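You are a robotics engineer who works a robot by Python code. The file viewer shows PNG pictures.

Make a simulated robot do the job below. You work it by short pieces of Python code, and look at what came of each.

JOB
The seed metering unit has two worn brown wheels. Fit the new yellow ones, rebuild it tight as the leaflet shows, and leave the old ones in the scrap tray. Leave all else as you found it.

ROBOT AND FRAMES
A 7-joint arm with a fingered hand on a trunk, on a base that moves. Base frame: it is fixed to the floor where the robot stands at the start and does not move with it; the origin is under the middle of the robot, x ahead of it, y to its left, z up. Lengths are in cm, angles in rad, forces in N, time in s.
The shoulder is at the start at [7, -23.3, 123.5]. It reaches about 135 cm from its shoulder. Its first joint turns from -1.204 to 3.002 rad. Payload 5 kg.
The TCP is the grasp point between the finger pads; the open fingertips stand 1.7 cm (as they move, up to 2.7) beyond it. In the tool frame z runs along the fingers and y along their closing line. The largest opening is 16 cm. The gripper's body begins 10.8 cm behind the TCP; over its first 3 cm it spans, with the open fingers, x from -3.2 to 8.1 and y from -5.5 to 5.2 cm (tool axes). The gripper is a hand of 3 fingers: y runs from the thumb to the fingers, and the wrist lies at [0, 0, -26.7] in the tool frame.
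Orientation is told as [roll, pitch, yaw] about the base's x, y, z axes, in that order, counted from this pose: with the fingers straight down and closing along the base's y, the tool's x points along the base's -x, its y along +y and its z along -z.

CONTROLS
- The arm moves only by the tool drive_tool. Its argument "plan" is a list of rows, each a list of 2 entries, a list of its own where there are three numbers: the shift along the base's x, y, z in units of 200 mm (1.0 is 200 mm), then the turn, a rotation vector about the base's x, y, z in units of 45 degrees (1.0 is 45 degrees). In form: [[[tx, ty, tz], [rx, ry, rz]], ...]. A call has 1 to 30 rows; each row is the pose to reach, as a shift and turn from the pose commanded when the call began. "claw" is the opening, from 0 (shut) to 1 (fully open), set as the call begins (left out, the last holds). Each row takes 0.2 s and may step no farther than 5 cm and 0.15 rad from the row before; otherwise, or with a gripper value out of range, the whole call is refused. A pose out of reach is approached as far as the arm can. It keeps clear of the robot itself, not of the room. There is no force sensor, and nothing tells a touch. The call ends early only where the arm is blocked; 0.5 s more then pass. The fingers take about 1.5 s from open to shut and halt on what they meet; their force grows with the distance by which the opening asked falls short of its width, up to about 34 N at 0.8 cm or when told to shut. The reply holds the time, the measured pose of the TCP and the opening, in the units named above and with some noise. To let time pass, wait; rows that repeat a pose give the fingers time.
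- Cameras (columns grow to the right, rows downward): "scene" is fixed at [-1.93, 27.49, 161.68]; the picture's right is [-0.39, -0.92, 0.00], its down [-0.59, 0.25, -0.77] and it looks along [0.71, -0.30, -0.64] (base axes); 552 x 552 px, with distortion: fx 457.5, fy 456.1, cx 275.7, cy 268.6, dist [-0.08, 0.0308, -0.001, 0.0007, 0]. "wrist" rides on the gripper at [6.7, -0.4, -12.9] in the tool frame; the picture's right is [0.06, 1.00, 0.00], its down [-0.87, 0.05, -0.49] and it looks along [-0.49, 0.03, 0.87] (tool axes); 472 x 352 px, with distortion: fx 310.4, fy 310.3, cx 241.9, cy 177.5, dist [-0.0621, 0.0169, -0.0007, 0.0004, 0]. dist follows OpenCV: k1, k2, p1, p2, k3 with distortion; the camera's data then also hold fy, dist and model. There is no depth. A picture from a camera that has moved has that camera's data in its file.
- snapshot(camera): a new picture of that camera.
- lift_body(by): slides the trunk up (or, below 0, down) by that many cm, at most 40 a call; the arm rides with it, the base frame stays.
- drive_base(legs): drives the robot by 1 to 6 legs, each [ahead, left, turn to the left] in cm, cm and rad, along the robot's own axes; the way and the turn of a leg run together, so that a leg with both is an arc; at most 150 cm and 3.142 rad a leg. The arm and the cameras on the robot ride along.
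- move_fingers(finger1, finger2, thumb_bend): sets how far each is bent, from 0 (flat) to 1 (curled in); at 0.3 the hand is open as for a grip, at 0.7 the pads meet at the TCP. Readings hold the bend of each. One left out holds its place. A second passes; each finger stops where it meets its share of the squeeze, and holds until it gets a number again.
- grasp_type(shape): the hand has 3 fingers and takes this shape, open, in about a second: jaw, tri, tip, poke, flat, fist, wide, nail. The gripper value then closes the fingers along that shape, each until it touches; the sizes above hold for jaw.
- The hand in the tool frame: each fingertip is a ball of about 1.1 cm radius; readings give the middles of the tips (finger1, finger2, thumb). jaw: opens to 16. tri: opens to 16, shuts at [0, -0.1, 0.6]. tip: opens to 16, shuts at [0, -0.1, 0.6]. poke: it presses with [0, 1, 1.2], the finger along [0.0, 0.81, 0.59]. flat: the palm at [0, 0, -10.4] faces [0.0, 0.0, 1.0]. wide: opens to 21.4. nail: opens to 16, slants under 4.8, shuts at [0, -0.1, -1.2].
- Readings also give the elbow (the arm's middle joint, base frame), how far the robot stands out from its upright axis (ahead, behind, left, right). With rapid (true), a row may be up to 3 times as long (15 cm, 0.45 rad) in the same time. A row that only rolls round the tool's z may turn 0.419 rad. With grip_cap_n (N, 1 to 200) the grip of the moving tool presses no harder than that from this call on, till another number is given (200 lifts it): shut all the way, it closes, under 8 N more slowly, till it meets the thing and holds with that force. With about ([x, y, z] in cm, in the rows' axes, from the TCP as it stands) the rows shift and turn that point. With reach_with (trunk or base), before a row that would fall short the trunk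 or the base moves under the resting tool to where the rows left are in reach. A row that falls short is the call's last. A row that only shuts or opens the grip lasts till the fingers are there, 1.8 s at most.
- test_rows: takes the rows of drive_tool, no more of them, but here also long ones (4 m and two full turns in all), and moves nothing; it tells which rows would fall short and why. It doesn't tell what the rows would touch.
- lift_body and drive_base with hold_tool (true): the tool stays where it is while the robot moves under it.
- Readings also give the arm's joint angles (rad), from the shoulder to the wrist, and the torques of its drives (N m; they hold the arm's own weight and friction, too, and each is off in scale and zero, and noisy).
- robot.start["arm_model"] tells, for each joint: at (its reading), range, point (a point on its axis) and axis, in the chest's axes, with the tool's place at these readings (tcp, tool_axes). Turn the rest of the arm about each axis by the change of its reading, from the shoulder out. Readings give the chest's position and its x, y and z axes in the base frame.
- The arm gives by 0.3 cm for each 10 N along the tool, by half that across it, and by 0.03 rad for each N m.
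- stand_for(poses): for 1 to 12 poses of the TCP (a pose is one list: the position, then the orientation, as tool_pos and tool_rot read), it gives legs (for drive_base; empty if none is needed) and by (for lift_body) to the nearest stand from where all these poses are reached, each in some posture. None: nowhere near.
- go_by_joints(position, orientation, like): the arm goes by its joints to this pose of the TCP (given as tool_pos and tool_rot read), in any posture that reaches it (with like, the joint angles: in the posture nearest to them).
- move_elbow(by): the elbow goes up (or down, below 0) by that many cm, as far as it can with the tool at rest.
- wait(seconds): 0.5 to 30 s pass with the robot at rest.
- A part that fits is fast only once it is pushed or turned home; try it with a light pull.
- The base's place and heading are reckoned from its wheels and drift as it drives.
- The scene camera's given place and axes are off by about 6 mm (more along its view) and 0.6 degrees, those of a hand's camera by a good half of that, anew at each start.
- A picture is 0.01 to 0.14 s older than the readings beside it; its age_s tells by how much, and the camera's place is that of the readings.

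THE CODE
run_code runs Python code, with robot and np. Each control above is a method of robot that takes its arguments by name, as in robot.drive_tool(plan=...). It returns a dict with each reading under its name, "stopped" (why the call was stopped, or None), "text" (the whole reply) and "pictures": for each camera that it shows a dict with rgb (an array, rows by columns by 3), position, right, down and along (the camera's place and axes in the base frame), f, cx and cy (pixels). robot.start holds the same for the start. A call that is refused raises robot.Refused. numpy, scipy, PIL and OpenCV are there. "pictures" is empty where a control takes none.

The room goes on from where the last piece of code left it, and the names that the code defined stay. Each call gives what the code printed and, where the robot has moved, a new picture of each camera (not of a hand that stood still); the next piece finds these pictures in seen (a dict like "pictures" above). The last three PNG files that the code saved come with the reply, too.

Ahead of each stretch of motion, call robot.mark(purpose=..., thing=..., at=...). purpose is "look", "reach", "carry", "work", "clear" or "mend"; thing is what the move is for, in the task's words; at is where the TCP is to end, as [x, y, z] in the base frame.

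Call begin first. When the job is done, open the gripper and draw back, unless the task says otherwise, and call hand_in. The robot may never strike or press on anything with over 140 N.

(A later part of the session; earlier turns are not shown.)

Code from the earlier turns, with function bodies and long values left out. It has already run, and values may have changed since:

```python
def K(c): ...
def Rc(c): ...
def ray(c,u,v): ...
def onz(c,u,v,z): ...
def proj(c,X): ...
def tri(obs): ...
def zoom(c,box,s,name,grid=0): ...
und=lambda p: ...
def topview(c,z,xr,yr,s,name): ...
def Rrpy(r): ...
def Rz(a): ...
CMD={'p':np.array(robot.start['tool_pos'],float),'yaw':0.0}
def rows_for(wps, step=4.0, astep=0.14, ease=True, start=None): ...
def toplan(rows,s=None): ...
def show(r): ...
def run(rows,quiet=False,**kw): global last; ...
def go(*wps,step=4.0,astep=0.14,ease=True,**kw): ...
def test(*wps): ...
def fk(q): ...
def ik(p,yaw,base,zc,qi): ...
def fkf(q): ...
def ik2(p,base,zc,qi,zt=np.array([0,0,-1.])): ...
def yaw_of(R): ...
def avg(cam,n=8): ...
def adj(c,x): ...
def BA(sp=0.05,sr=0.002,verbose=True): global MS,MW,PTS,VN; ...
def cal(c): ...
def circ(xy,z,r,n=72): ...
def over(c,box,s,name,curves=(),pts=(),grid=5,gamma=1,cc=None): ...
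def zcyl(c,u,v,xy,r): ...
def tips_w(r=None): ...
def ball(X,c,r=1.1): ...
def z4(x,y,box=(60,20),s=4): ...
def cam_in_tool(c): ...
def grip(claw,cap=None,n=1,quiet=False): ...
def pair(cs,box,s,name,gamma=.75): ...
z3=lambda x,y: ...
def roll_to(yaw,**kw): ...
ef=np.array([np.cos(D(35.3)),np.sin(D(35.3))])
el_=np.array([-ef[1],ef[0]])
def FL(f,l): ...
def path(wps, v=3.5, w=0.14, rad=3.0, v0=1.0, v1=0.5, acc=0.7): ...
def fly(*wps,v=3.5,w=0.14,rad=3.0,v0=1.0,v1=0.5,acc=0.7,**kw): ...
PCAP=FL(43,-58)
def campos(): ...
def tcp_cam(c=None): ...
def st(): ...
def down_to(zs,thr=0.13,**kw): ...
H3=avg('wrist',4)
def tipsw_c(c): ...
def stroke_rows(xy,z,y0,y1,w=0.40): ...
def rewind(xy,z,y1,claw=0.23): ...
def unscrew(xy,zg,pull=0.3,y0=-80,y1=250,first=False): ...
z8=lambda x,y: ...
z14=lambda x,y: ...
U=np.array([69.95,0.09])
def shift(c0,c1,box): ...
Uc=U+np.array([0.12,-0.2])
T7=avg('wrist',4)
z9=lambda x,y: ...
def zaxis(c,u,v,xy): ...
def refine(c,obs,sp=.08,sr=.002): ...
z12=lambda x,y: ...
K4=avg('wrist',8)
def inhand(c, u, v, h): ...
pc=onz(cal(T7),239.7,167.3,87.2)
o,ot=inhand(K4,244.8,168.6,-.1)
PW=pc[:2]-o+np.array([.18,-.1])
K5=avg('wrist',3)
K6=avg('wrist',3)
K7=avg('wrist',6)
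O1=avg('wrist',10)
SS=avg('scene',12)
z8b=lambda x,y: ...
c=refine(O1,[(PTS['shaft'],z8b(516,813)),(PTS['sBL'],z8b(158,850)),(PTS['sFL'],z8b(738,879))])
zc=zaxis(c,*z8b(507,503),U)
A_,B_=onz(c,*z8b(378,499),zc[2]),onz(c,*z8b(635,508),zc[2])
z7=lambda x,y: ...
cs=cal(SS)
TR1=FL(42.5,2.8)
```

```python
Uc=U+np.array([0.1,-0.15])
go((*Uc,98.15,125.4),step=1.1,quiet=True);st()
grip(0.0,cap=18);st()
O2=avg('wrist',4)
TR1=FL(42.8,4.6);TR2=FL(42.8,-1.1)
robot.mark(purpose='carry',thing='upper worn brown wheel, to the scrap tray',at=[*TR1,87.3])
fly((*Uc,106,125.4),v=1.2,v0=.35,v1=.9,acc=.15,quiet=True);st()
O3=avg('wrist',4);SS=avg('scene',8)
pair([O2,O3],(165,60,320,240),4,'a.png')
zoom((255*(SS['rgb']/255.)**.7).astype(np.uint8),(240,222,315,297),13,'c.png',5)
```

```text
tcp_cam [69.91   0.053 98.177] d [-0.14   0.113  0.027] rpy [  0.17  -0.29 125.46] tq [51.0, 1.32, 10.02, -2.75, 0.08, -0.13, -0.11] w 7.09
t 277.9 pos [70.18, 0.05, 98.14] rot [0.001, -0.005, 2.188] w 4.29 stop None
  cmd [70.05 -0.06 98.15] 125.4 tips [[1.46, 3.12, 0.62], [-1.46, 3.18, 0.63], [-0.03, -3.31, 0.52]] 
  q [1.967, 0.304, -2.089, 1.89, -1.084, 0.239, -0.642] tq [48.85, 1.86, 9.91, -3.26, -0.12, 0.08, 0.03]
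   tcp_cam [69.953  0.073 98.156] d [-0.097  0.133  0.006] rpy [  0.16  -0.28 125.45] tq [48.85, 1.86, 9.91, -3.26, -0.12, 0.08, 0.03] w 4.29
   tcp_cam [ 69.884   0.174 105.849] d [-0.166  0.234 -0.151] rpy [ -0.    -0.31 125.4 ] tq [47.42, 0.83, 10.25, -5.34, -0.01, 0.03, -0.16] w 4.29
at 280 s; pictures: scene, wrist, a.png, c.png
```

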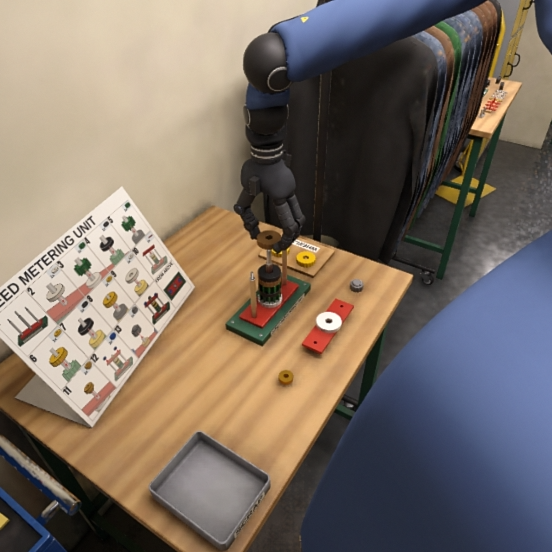

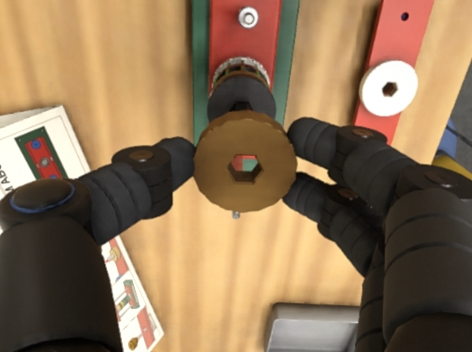

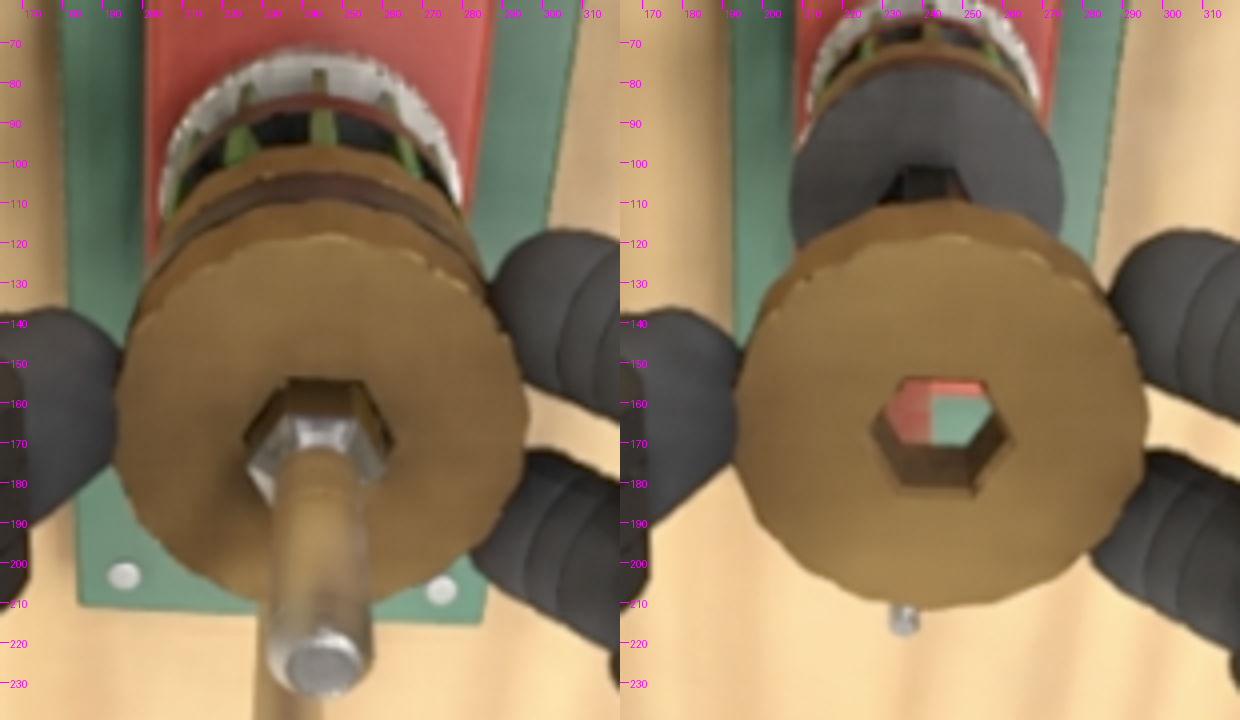

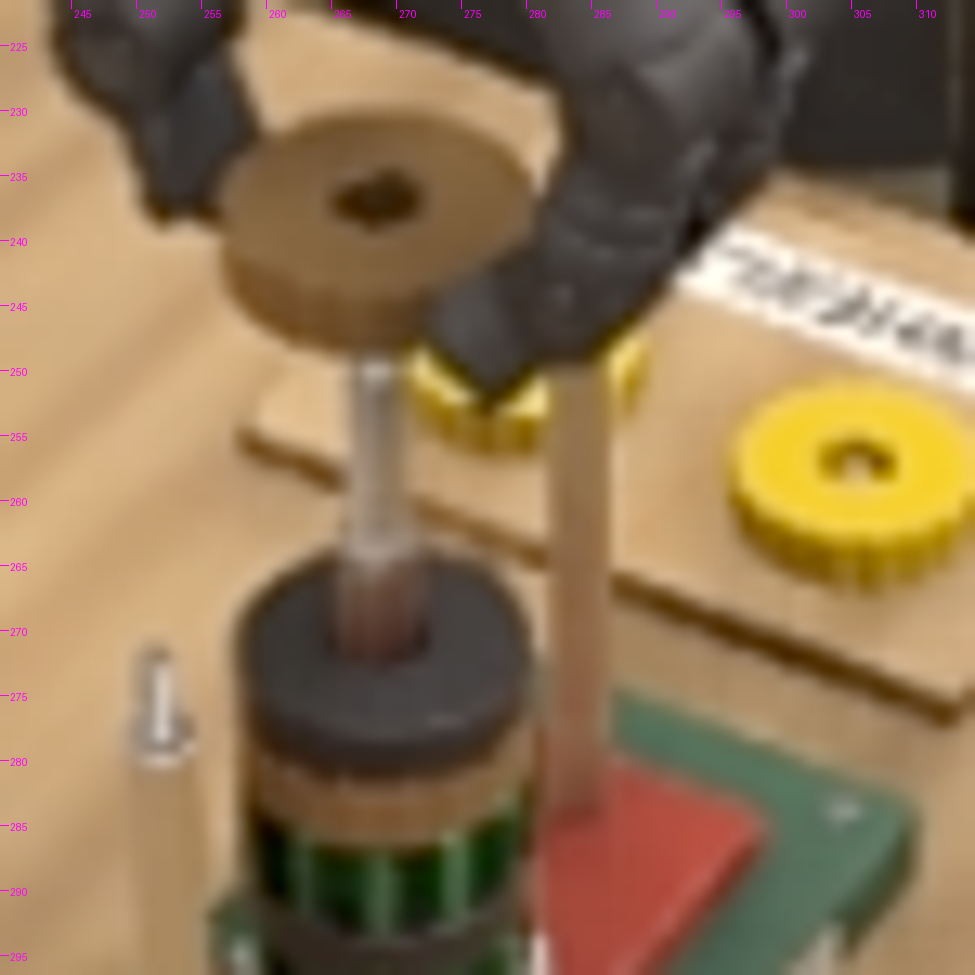

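```python
fly((*FL(52,-27),106,125),(*TR1,98,125),(*TR1,90.6,125),rad=6,v=4);st()
O4=avg('wrist',4);SS=avg('scene',6)
rim=np.array([[*FL(f,l),88.25] for f,l in((49.46,-4.88),(33.92,-4.46),(34.08,8.5),(49.83,8.0),(49.46,-4.88))])
over(O4,(0,0,472,352),3,'a.png',[rim,circ(TR1,85.3,2.6)],grid=20,gamma=.7)
zoom((255*(SS['rgb']/255.)**.7).astype(np.uint8),(120,400,290,552),6,'b.png',10)
```

```text
t 285.5 pos [32.38, 28.54, 90.57] rot [0.0, -0.002, 2.179] w 4.29 stop None
  cmd [32.273 28.487 90.6  ] 125.0 tips [[1.46, 3.12, 0.62], [-1.46, 3.18, 0.63], [-0.03, -3.31, 0.52]] 
  q [1.866, -0.363, -1.89, 2.084, -1.072, 0.038, 0.234] tq [34.86, 9.05, 9.77, -1.05, 0.08, -0.11, -0.16]
   tcp_cam [32.229 28.547 90.555] d [-0.043  0.061 -0.045] rpy [ -0.11   0.06 124.89] tq [34.86, 9.05, 9.77, -1.05, 0.08, -0.11, -0.16] w 4.29
at 286 s; pictures: scene, wrist, a.png, b.png
```

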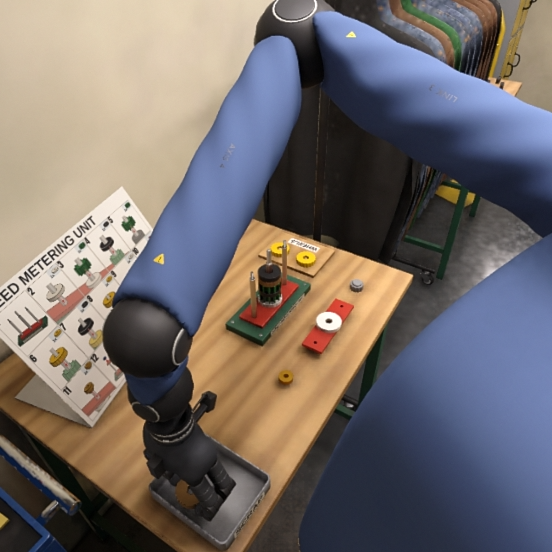

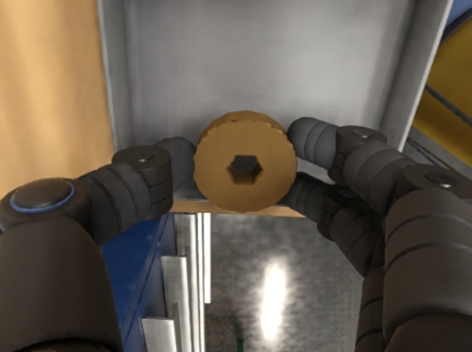

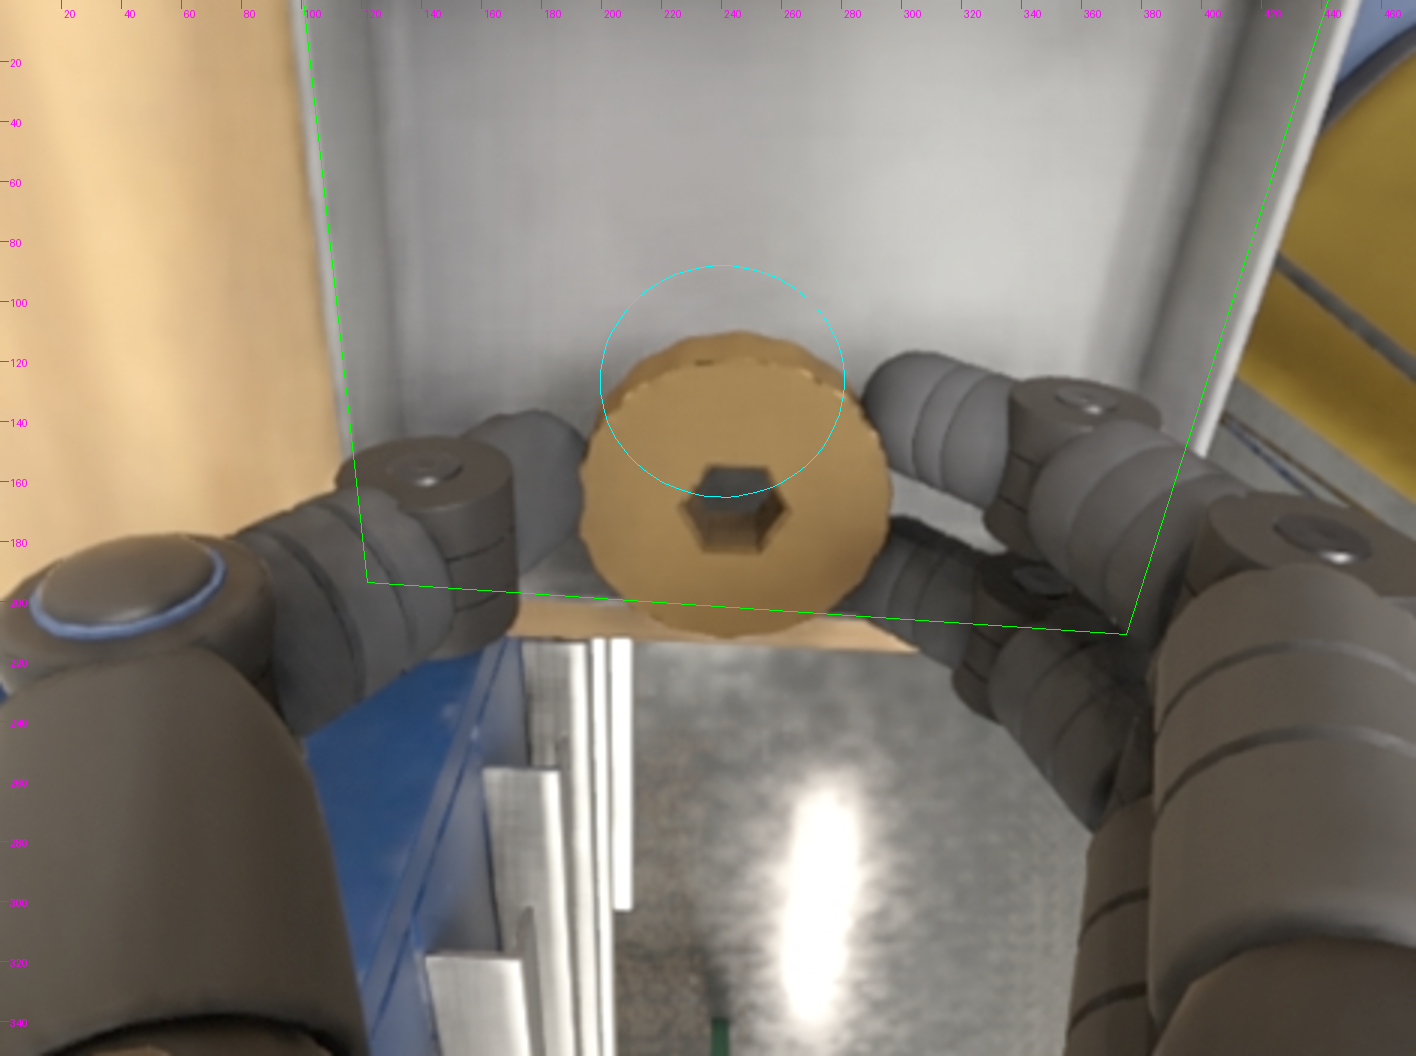

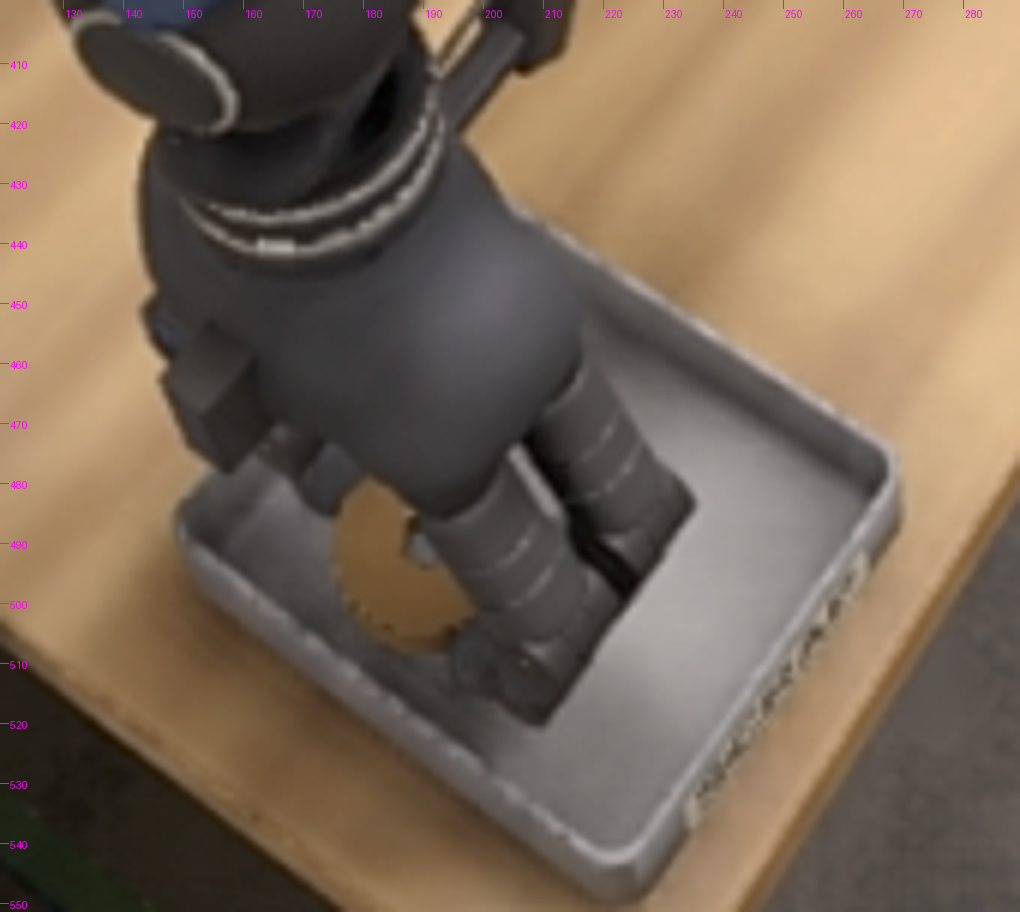

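```python
TR1=FL(42.0,4.6);TR2=FL(42.0,-1.1)
go((*TR1,87.3,125),step=1.0,quiet=True);st()
robot.mark(purpose='clear',thing='upper worn brown wheel',at=[*TR1,92])
run([np.r_[TR1,87.3,CMD['yaw']]]*4,claw=0.38,quiet=True);st()
O5=avg('wrist',3)
robot.mark(purpose='reach',thing='black spacer',at=[*U,96.7])
fly((*TR1,97,125),(*FL(52,-27),106.5,125),(*Uc,106.5,125.4),(*Uc,101,125.4),rad=5,v=4);st()
O6=avg('wrist',6)
pair([O5,O6],(140,60,340,240),4,'a.png')
```

```text
tcp_cam [31.488 28.044 87.298] d [-0.132  0.02  -0.002] rpy [  0.01  -0.05 124.85] tq [35.96, 6.04, 10.96, -0.08, -0.12, -0.05, 0.0] w 4.29
   tcp_cam [31.488 28.027 87.264] d [-0.132  0.003 -0.036] rpy [  0.02  -0.02 124.85] tq [35.47, 5.07, 10.9, -0.01, 0.03, -0.08, 0.04] w 6.08
t 294.3 pos [70.14, -0.23, 101.02] rot [-0.002, 0.001, 2.189] w 6.11 stop None
  cmd [ 70.05  -0.06 101.  ] 125.4 tips [[1.48, 4.05, 0.51], [-1.54, 4.13, 0.59], [0.05, -4.23, 0.49]] 
  q [1.95, 0.337, -1.995, 1.894, -1.183, 0.241, -0.66] tq [49.69, 0.96, 10.28, -2.17, -0.09, 0.0, -0.04]
   tcp_cam [ 70.026  -0.024 100.984] d [-0.024  0.036 -0.016] rpy [ -0.23  -0.03 125.37] tq [49.69, 0.96, 10.28, -2.17, -0.09, 0.0, -0.04] w 6.11
at 294 s; pictures: scene, wrist, a.png
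```

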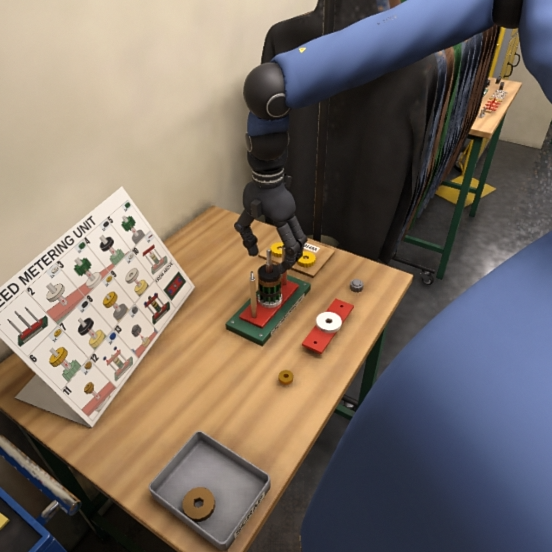

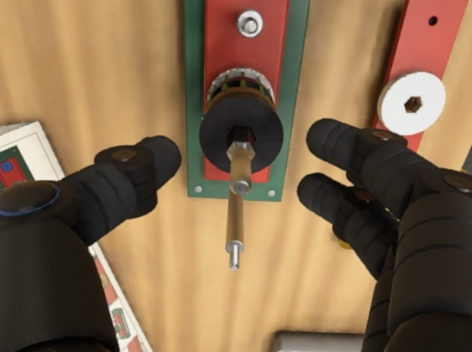

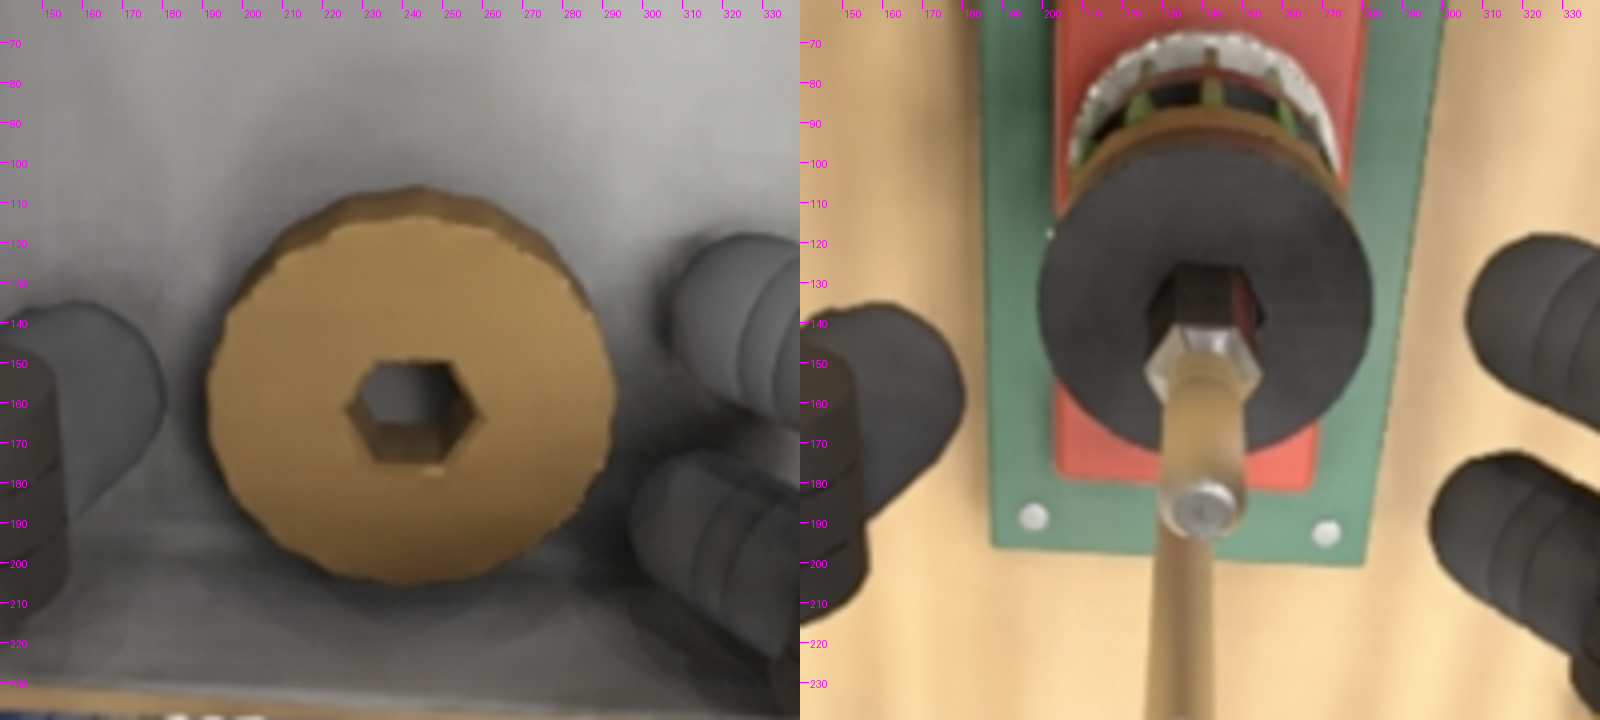

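```python
Uc=U+np.array([0.08,-0.03])
go((*Uc,96.9,125.4),step=1.1,quiet=True);st()
grip(0.0,cap=15);st()
O7=avg('wrist',4)
robot.mark(purpose='carry',thing='black spacer, to rest on the grey cap nut',at=[*PCAP,88.2])
fly((*Uc,106,125.4),v=1.2,v0=.35,v1=.9,acc=.15,quiet=True);st()
O8=avg('wrist',4);SS=avg('scene',8)
pair([O7,O8],(165,60,320,240),4,'a.png',gamma=.6)
zoom((255*(SS['rgb']/255.)**.7).astype(np.uint8),(240,222,315,297),13,'c.png',5)
print(onz(cal(H3),246.3,171.5,86.72),PTS['capT'])
```

```text
tcp_cam [69.942  0.217 96.942] d [-0.088  0.157  0.042] rpy [ -0.11  -0.   125.32] tq [50.45, 0.68, 11.21, -3.15, 0.09, -0.4, -0.07] w 6.11
t 297.4 pos [70.02, 0.16, 96.89] rot [-0.002, 0.001, 2.189] w 4.34 stop None
  cmd [70.03  0.06 96.9 ] 125.4 tips [[1.5, 3.17, 0.58], [-1.53, 3.22, 0.65], [0.04, -3.39, 0.5]] 
  q [1.901, 0.323, -2.025, 1.883, -1.15, 0.188, -0.66] tq [50.09, 1.39, 11.67, -2.57, -0.45, 0.43, -0.05]
   tcp_cam [69.979  0.249 96.923] d [-0.051  0.189  0.023] rpy [ -0.12  -0.02 125.33] tq [50.09, 1.39, 11.67, -2.57, -0.45, 0.43, -0.05] w 4.34
   tcp_cam [ 69.926  -0.04  106.031] d [-0.104 -0.1    0.031] rpy [ -0.14  -0.09 125.43] tq [48.67, 1.03, 11.6, -2.92, -0.03, 0.23, 0.05] w 4.28
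[ 68.151 -22.442  86.72 ] [ 68.104 -22.543  86.698]
at 300 s; pictures: scene, wrist, a.png, c.png
```

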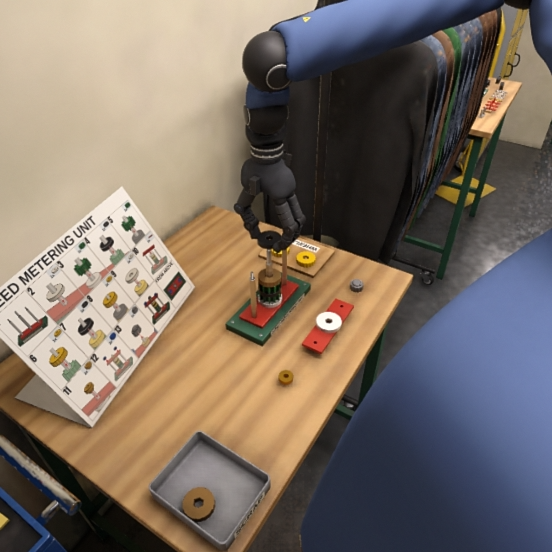

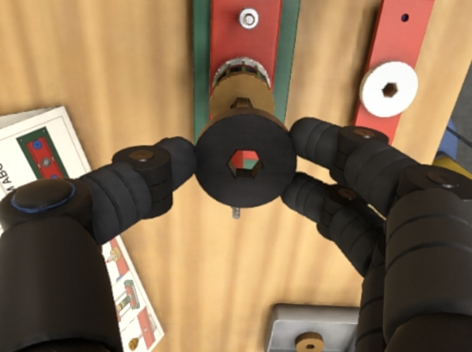

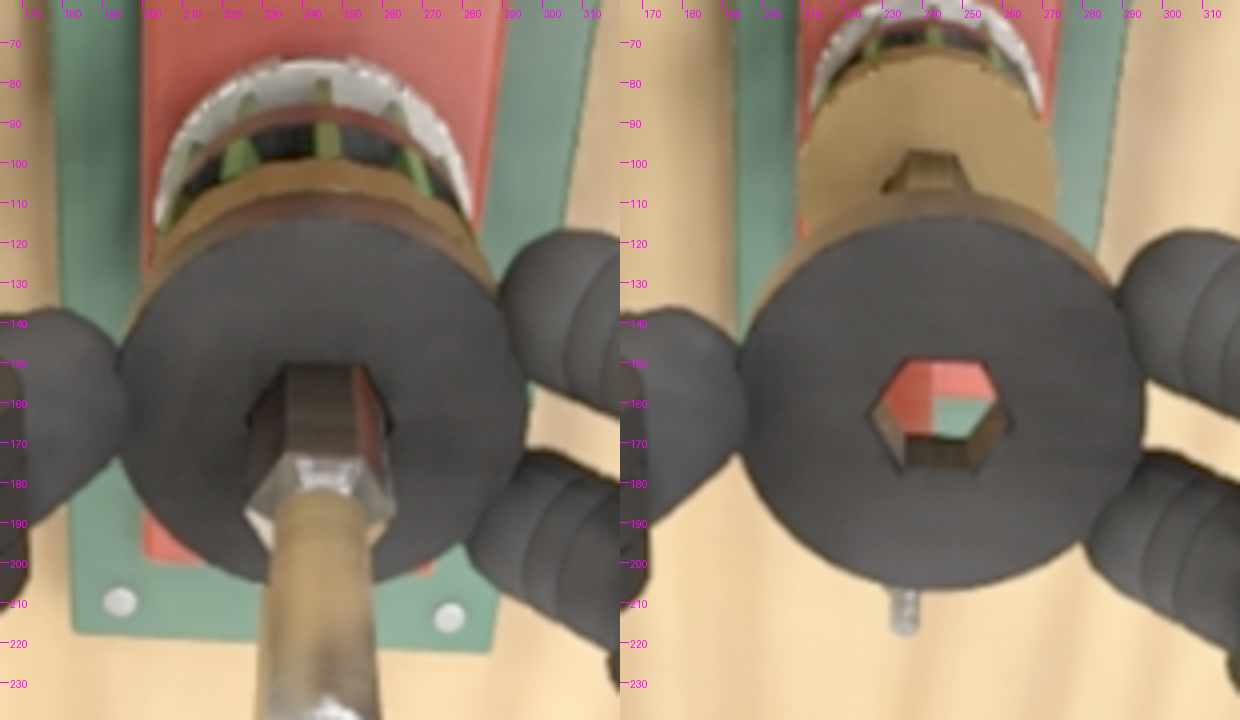

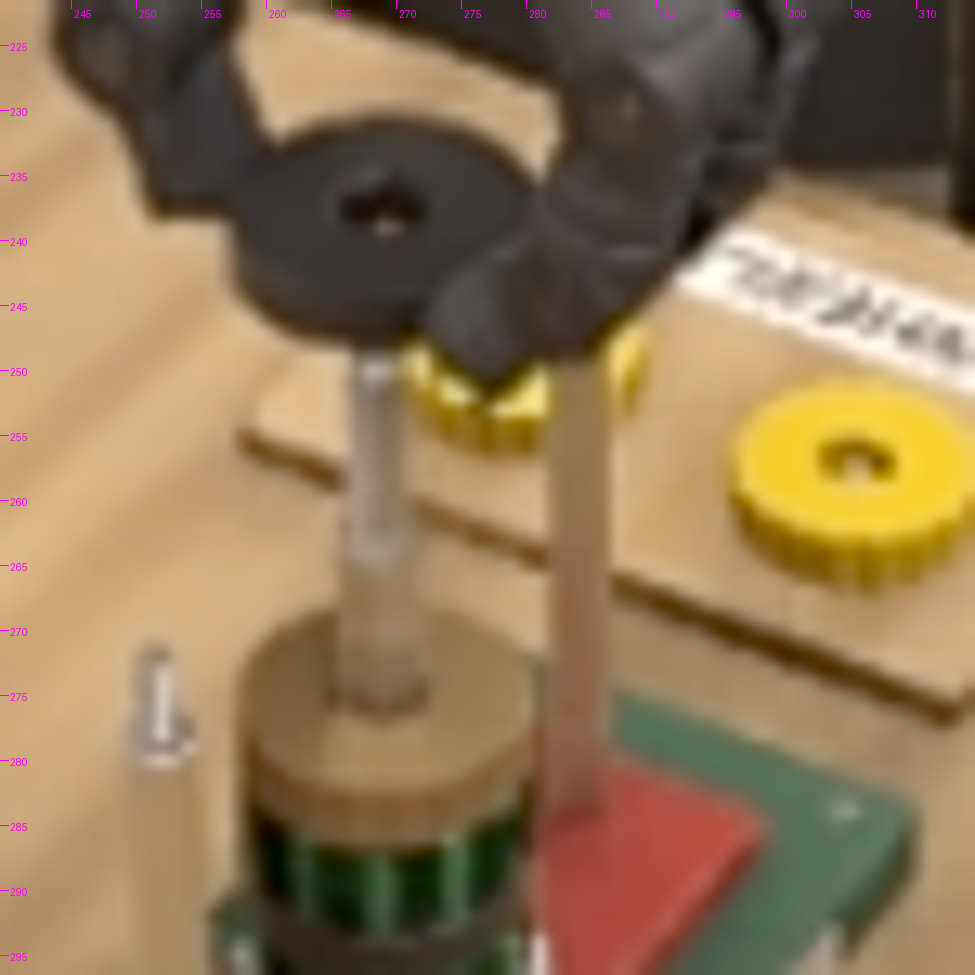

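```python
o,ot=inhand(O8,244.4,163.3,-.27);print(o,ot)
CAPXY=np.array([68.13,-22.49])
PS=CAPXY-o+np.array([.12,-.08]);print(PS)
fly((*PS,106,125.4),(*PS,88.9,125.4),rad=5);p=st()
O9=avg('wrist',4)
print('spacer centre',p[:2]+o,'cap',CAPXY)
over(O9,(170,90,320,230),6,'a.png',[circ(CAPXY,86.72,1.05),circ(CAPXY,86.4,1.6)],grid=10,gamma=.6)
SS=avg('scene',8);zoom((255*(SS['rgb']/255.)**.5).astype(np.uint8),(325,245,395,310),13,'c.png',5)
```

```text
[-0.091 -0.21 ] [0.119 0.196 0.269]
[ 68.341 -22.36 ]
t 303.8 pos [68.43, -22.33, 88.97] rot [0.0, 0.002, 2.189] w 4.25 stop None
  cmd [ 68.341 -22.36   88.9  ] 125.4 tips [[1.5, 3.17, 0.58], [-1.53, 3.22, 0.65], [0.04, -3.39, 0.5]] 
  q [1.869, 0.677, -2.182, 1.993, -1.101, 0.042, -0.934] tq [44.94, -3.53, 10.69, -0.36, 0.06, -0.13, -0.07]
   tcp_cam [ 68.183 -22.245  88.97 ] d [-0.158  0.115  0.07 ] rpy [  0.06   0.02 125.53] tq [44.94, -3.53, 10.69, -0.36, 0.06, -0.13, -0.07] w 4.25
spacer centre [ 68.092 -22.455] cap [ 68.13 -22.49]
at 304 s; pictures: scene, wrist, a.png, c.png
```

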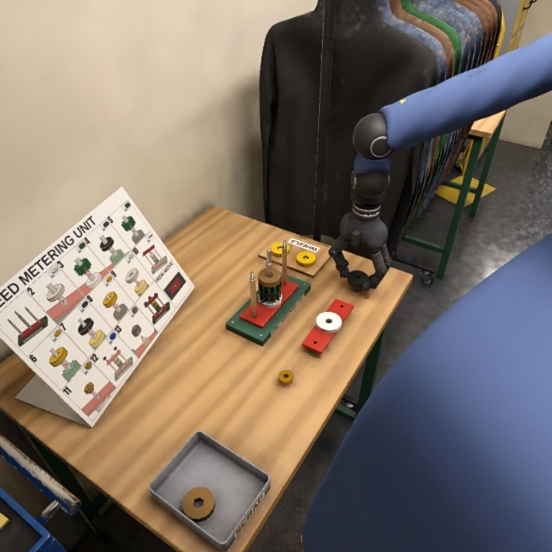

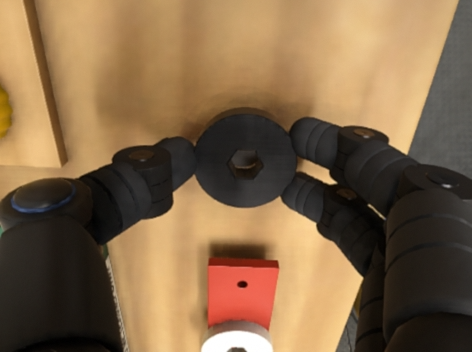

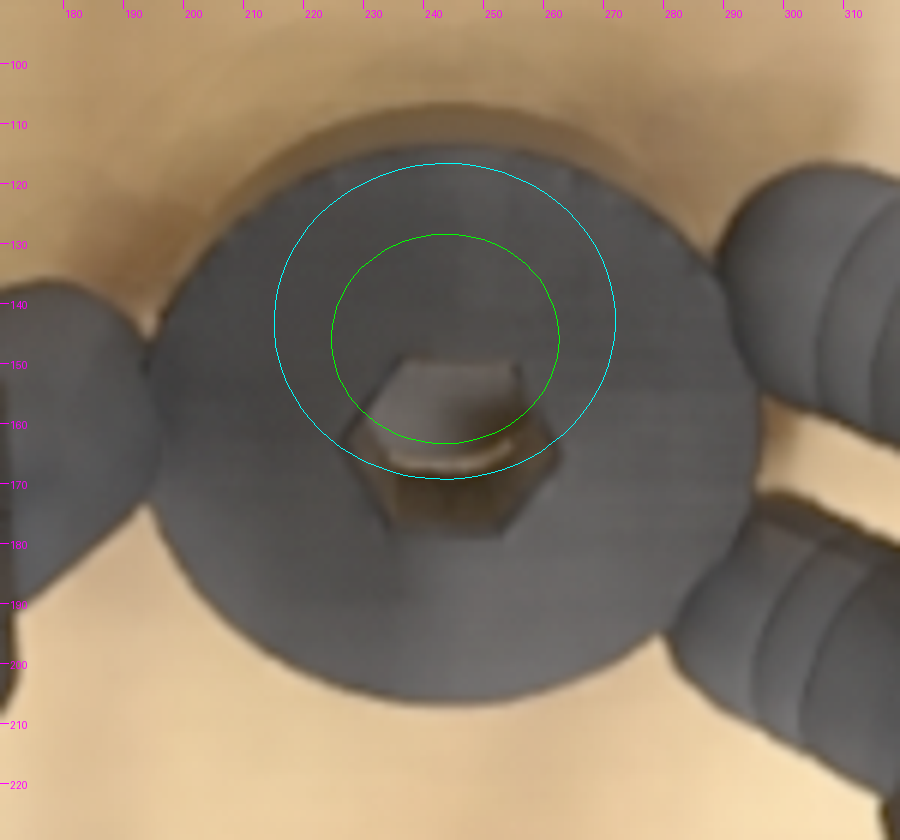

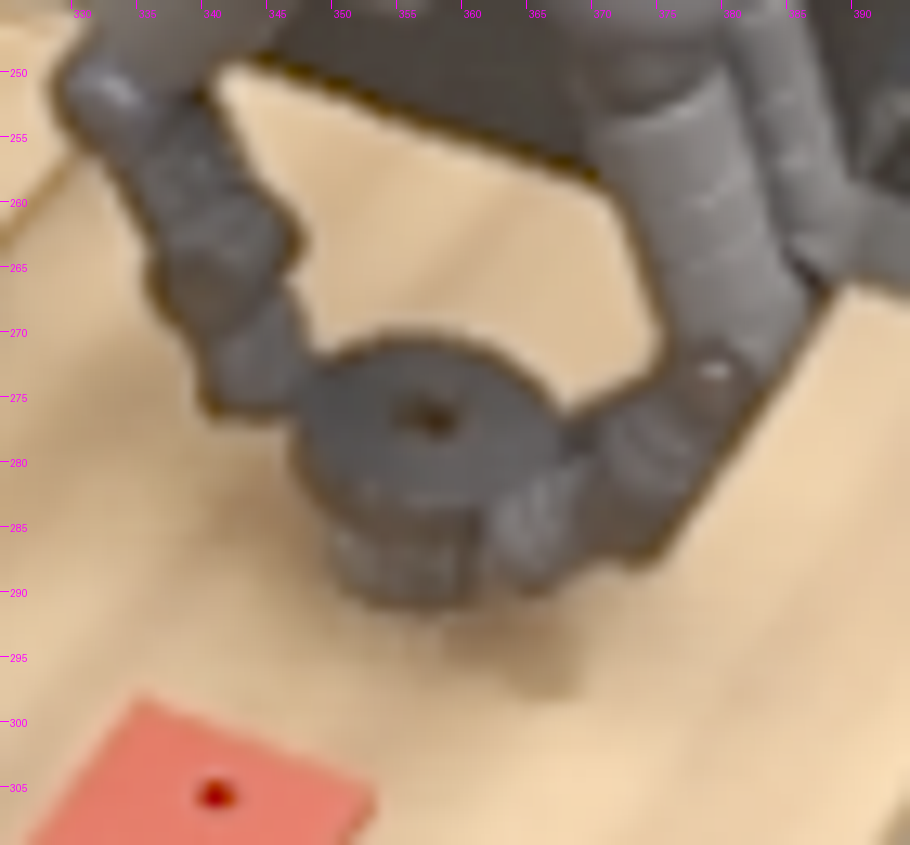

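```python
PS=PS+0.08*el_
for z in (88.4,88.15):
    run([np.r_[PS,z,CMD['yaw']]]*2,quiet=True);p=st()
Q1=avg('wrist',3)
robot.mark(purpose='clear',thing='black spacer',at=[*PS,92])
run([np.r_[PS,88.15,CMD['yaw']]]*4,claw=0.41,quiet=True);st()
Q2=avg('wrist',6)
pair([Q1,Q2],(170,90,320,230),5,'a.png',gamma=.6)
print(shift(Q1,Q2,(220,143,268,185)))
```

```text
tcp_cam [ 68.192 -22.111  88.519] d [-0.102  0.183  0.119] rpy [  0.1    0.04 125.49] tq [46.05, -2.91, 10.74, -0.69, -0.12, -0.14, -0.04] w 4.25
   tcp_cam [ 68.186 -22.126  88.476] d [-0.108  0.168  0.326] rpy [  0.03   0.06 125.5 ] tq [42.74, -3.12, 8.52, -1.05, 0.01, -0.28, -0.03] w 4.29
   tcp_cam [ 68.286 -22.176  88.189] d [-0.009  0.118  0.039] rpy [  0.07   0.03 125.51] tq [46.22, -2.65, 9.46, -1.11, 0.05, 0.07, -0.07] w 6.46
[-1.45  1.1   0.95]
at 307 s; pictures: scene, wrist, a.png
```

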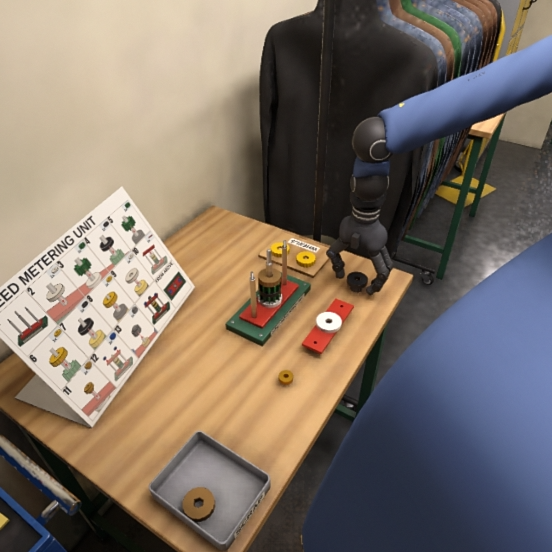

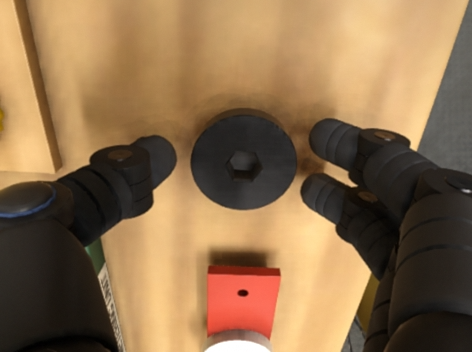

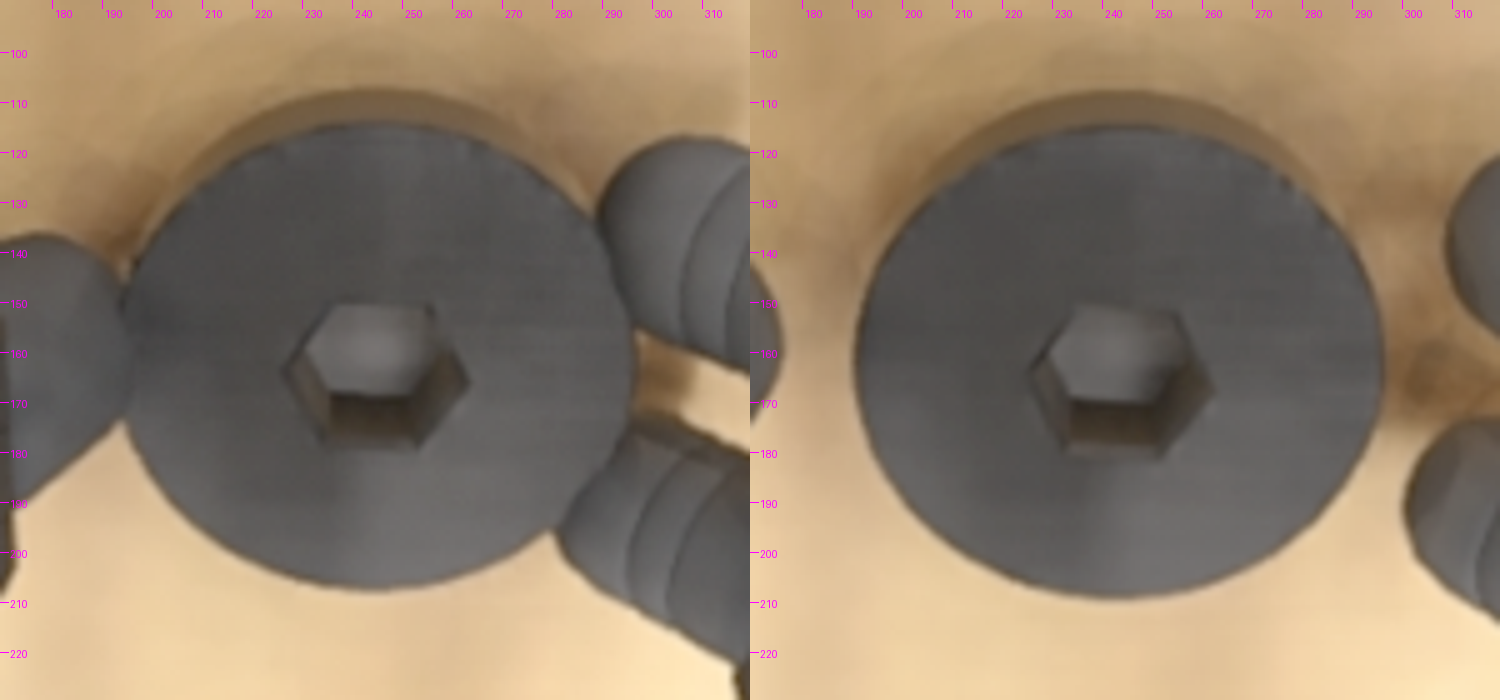

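```python
robot.mark(purpose='reach',thing='lower worn brown wheel',at=[*U,95.6])
Uc=U+np.array([0.1,-0.1])
fly((*PS,107,125.4),(*Uc,107,125.4),(*Uc,100,125.4),rad=4);st()
Q3=avg('wrist',8);SS=avg('scene',12)
over(Q3,(180,70,300,200),7,'a.png',[circ(U,95.35,2.6),circ(U,93.85,2.6)],grid=10,gamma=.7)
over(SS,(245,240,300,315),13,'b.png',[circ(U,95.35,2.6),circ(U,93.85,2.6)],gamma=.7)
```

```text
t 311.0 pos [70.13, 0.02, 99.81] rot [0.0, 0.0, 2.189] w 6.52 stop None
  cmd [ 70.05  -0.01 100.  ] 125.4 tips [[1.51, 4.36, 0.55], [-1.48, 4.23, 0.51], [-0.06, -4.31, 0.49]] 
  q [1.937, 0.328, -2.009, 1.887, -1.171, 0.23, -0.66] tq [48.62, 0.52, 11.96, -2.71, 0.09, 0.05, -0.1]
   tcp_cam [69.872  0.069 99.914] d [-0.178  0.079 -0.086] rpy [  0.03  -0.01 125.33] tq [48.62, 0.52, 11.96, -2.71, 0.09, 0.05, -0.1] w 6.52
at 311 s; pictures: scene, wrist, a.png, b.png
```

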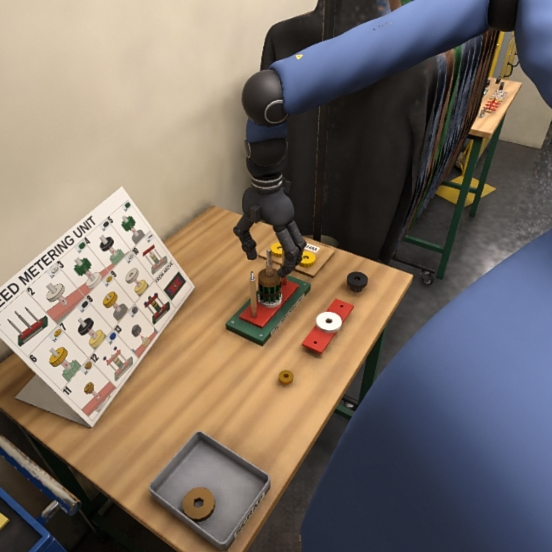

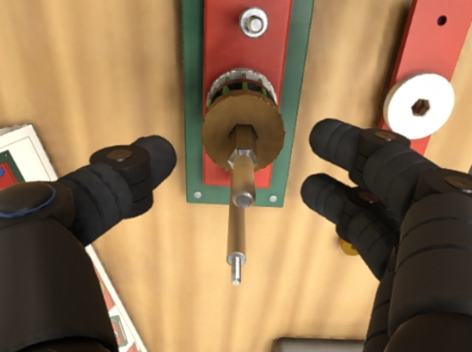

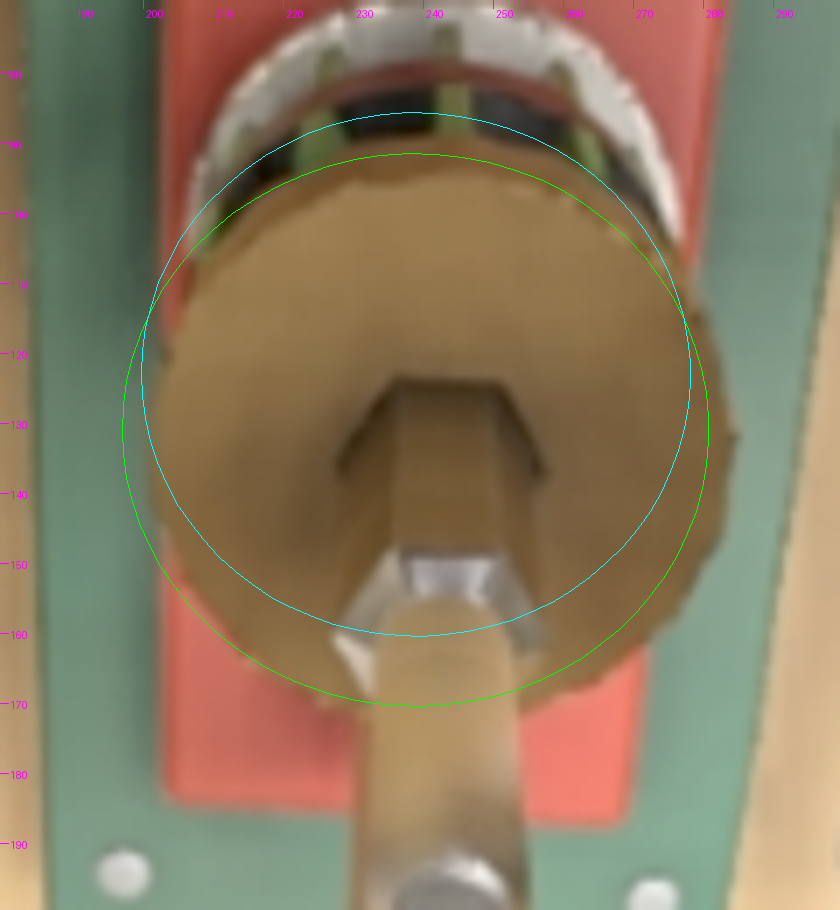

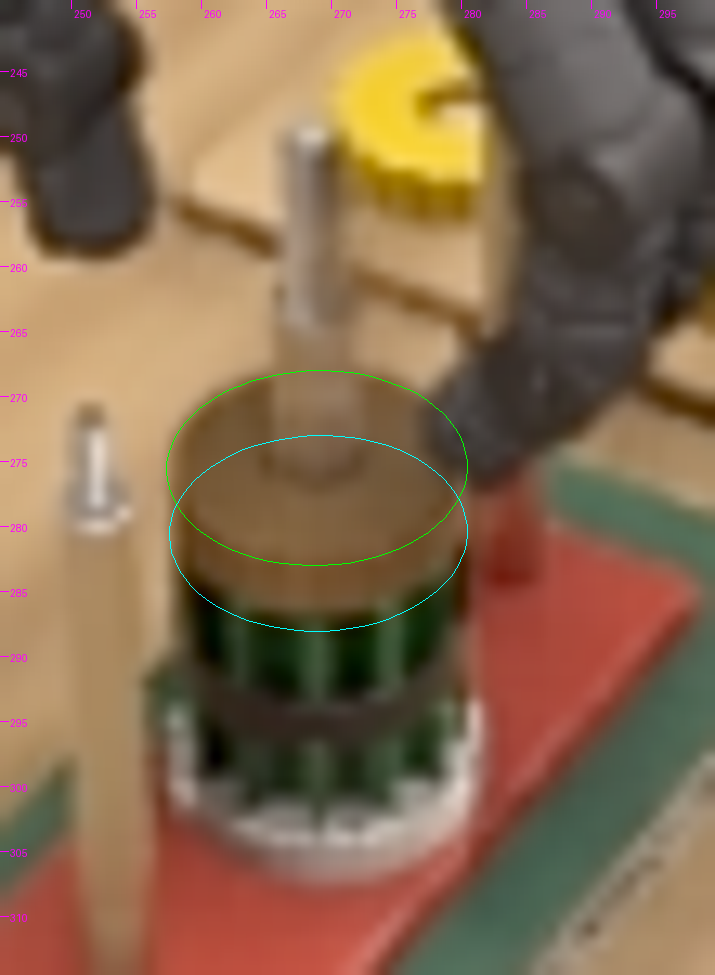

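```python
go((*Uc,95.75,125.4),step=1.1,quiet=True);st()
grip(0.0,cap=15);st()
Q4=avg('wrist',4)
robot.mark(purpose='carry',thing='lower worn brown wheel, to the scrap tray',at=[*TR2,87.3])
fly((*Uc,106,125.4),v=1.2,v0=.35,v1=.9,acc=.15,quiet=True);st()
Q5=avg('wrist',4);SS=avg('scene',8)
pair([Q4,Q5],(165,50,320,240),4,'a.png',gamma=.6)
zoom((255*(SS['rgb']/255.)**.7).astype(np.uint8),(240,225,315,315),11,'c.png',5)
```

```text
tcp_cam [70.041  0.089 95.815] d [-0.009  0.099  0.065] rpy [  0.1    0.07 125.44] tq [51.16, 1.12, 10.97, -2.95, 0.03, -0.27, -0.1] w 6.52
t 314.1 pos [70.09, 0.04, 95.87] rot [0.0, 0.0, 2.189] w 4.34 stop None
  cmd [70.05 -0.01 95.75] 125.4 tips [[1.54, 3.2, 0.61], [-1.49, 3.18, 0.64], [-0.01, -3.31, 0.48]] 
  q [1.885, 0.321, -2.028, 1.876, -1.148, 0.176, -0.665] tq [50.43, 1.82, 10.85, -2.67, -0.71, 0.21, -0.11]
   tcp_cam [69.925  0.134 95.773] d [-0.125  0.144  0.023] rpy [  0.06  -0.01 125.35] tq [50.43, 1.82, 10.85, -2.67, -0.71, 0.21, -0.11] w 4.34
   tcp_cam [ 69.953   0.05  106.102] d [-0.097  0.06   0.102] rpy [  0.02   0.09 125.48] tq [49.55, 1.33, 10.79, -4.56, -0.02, 0.17, -0.11] w 4.26
at 317 s; pictures: scene, wrist, a.png, c.png
```

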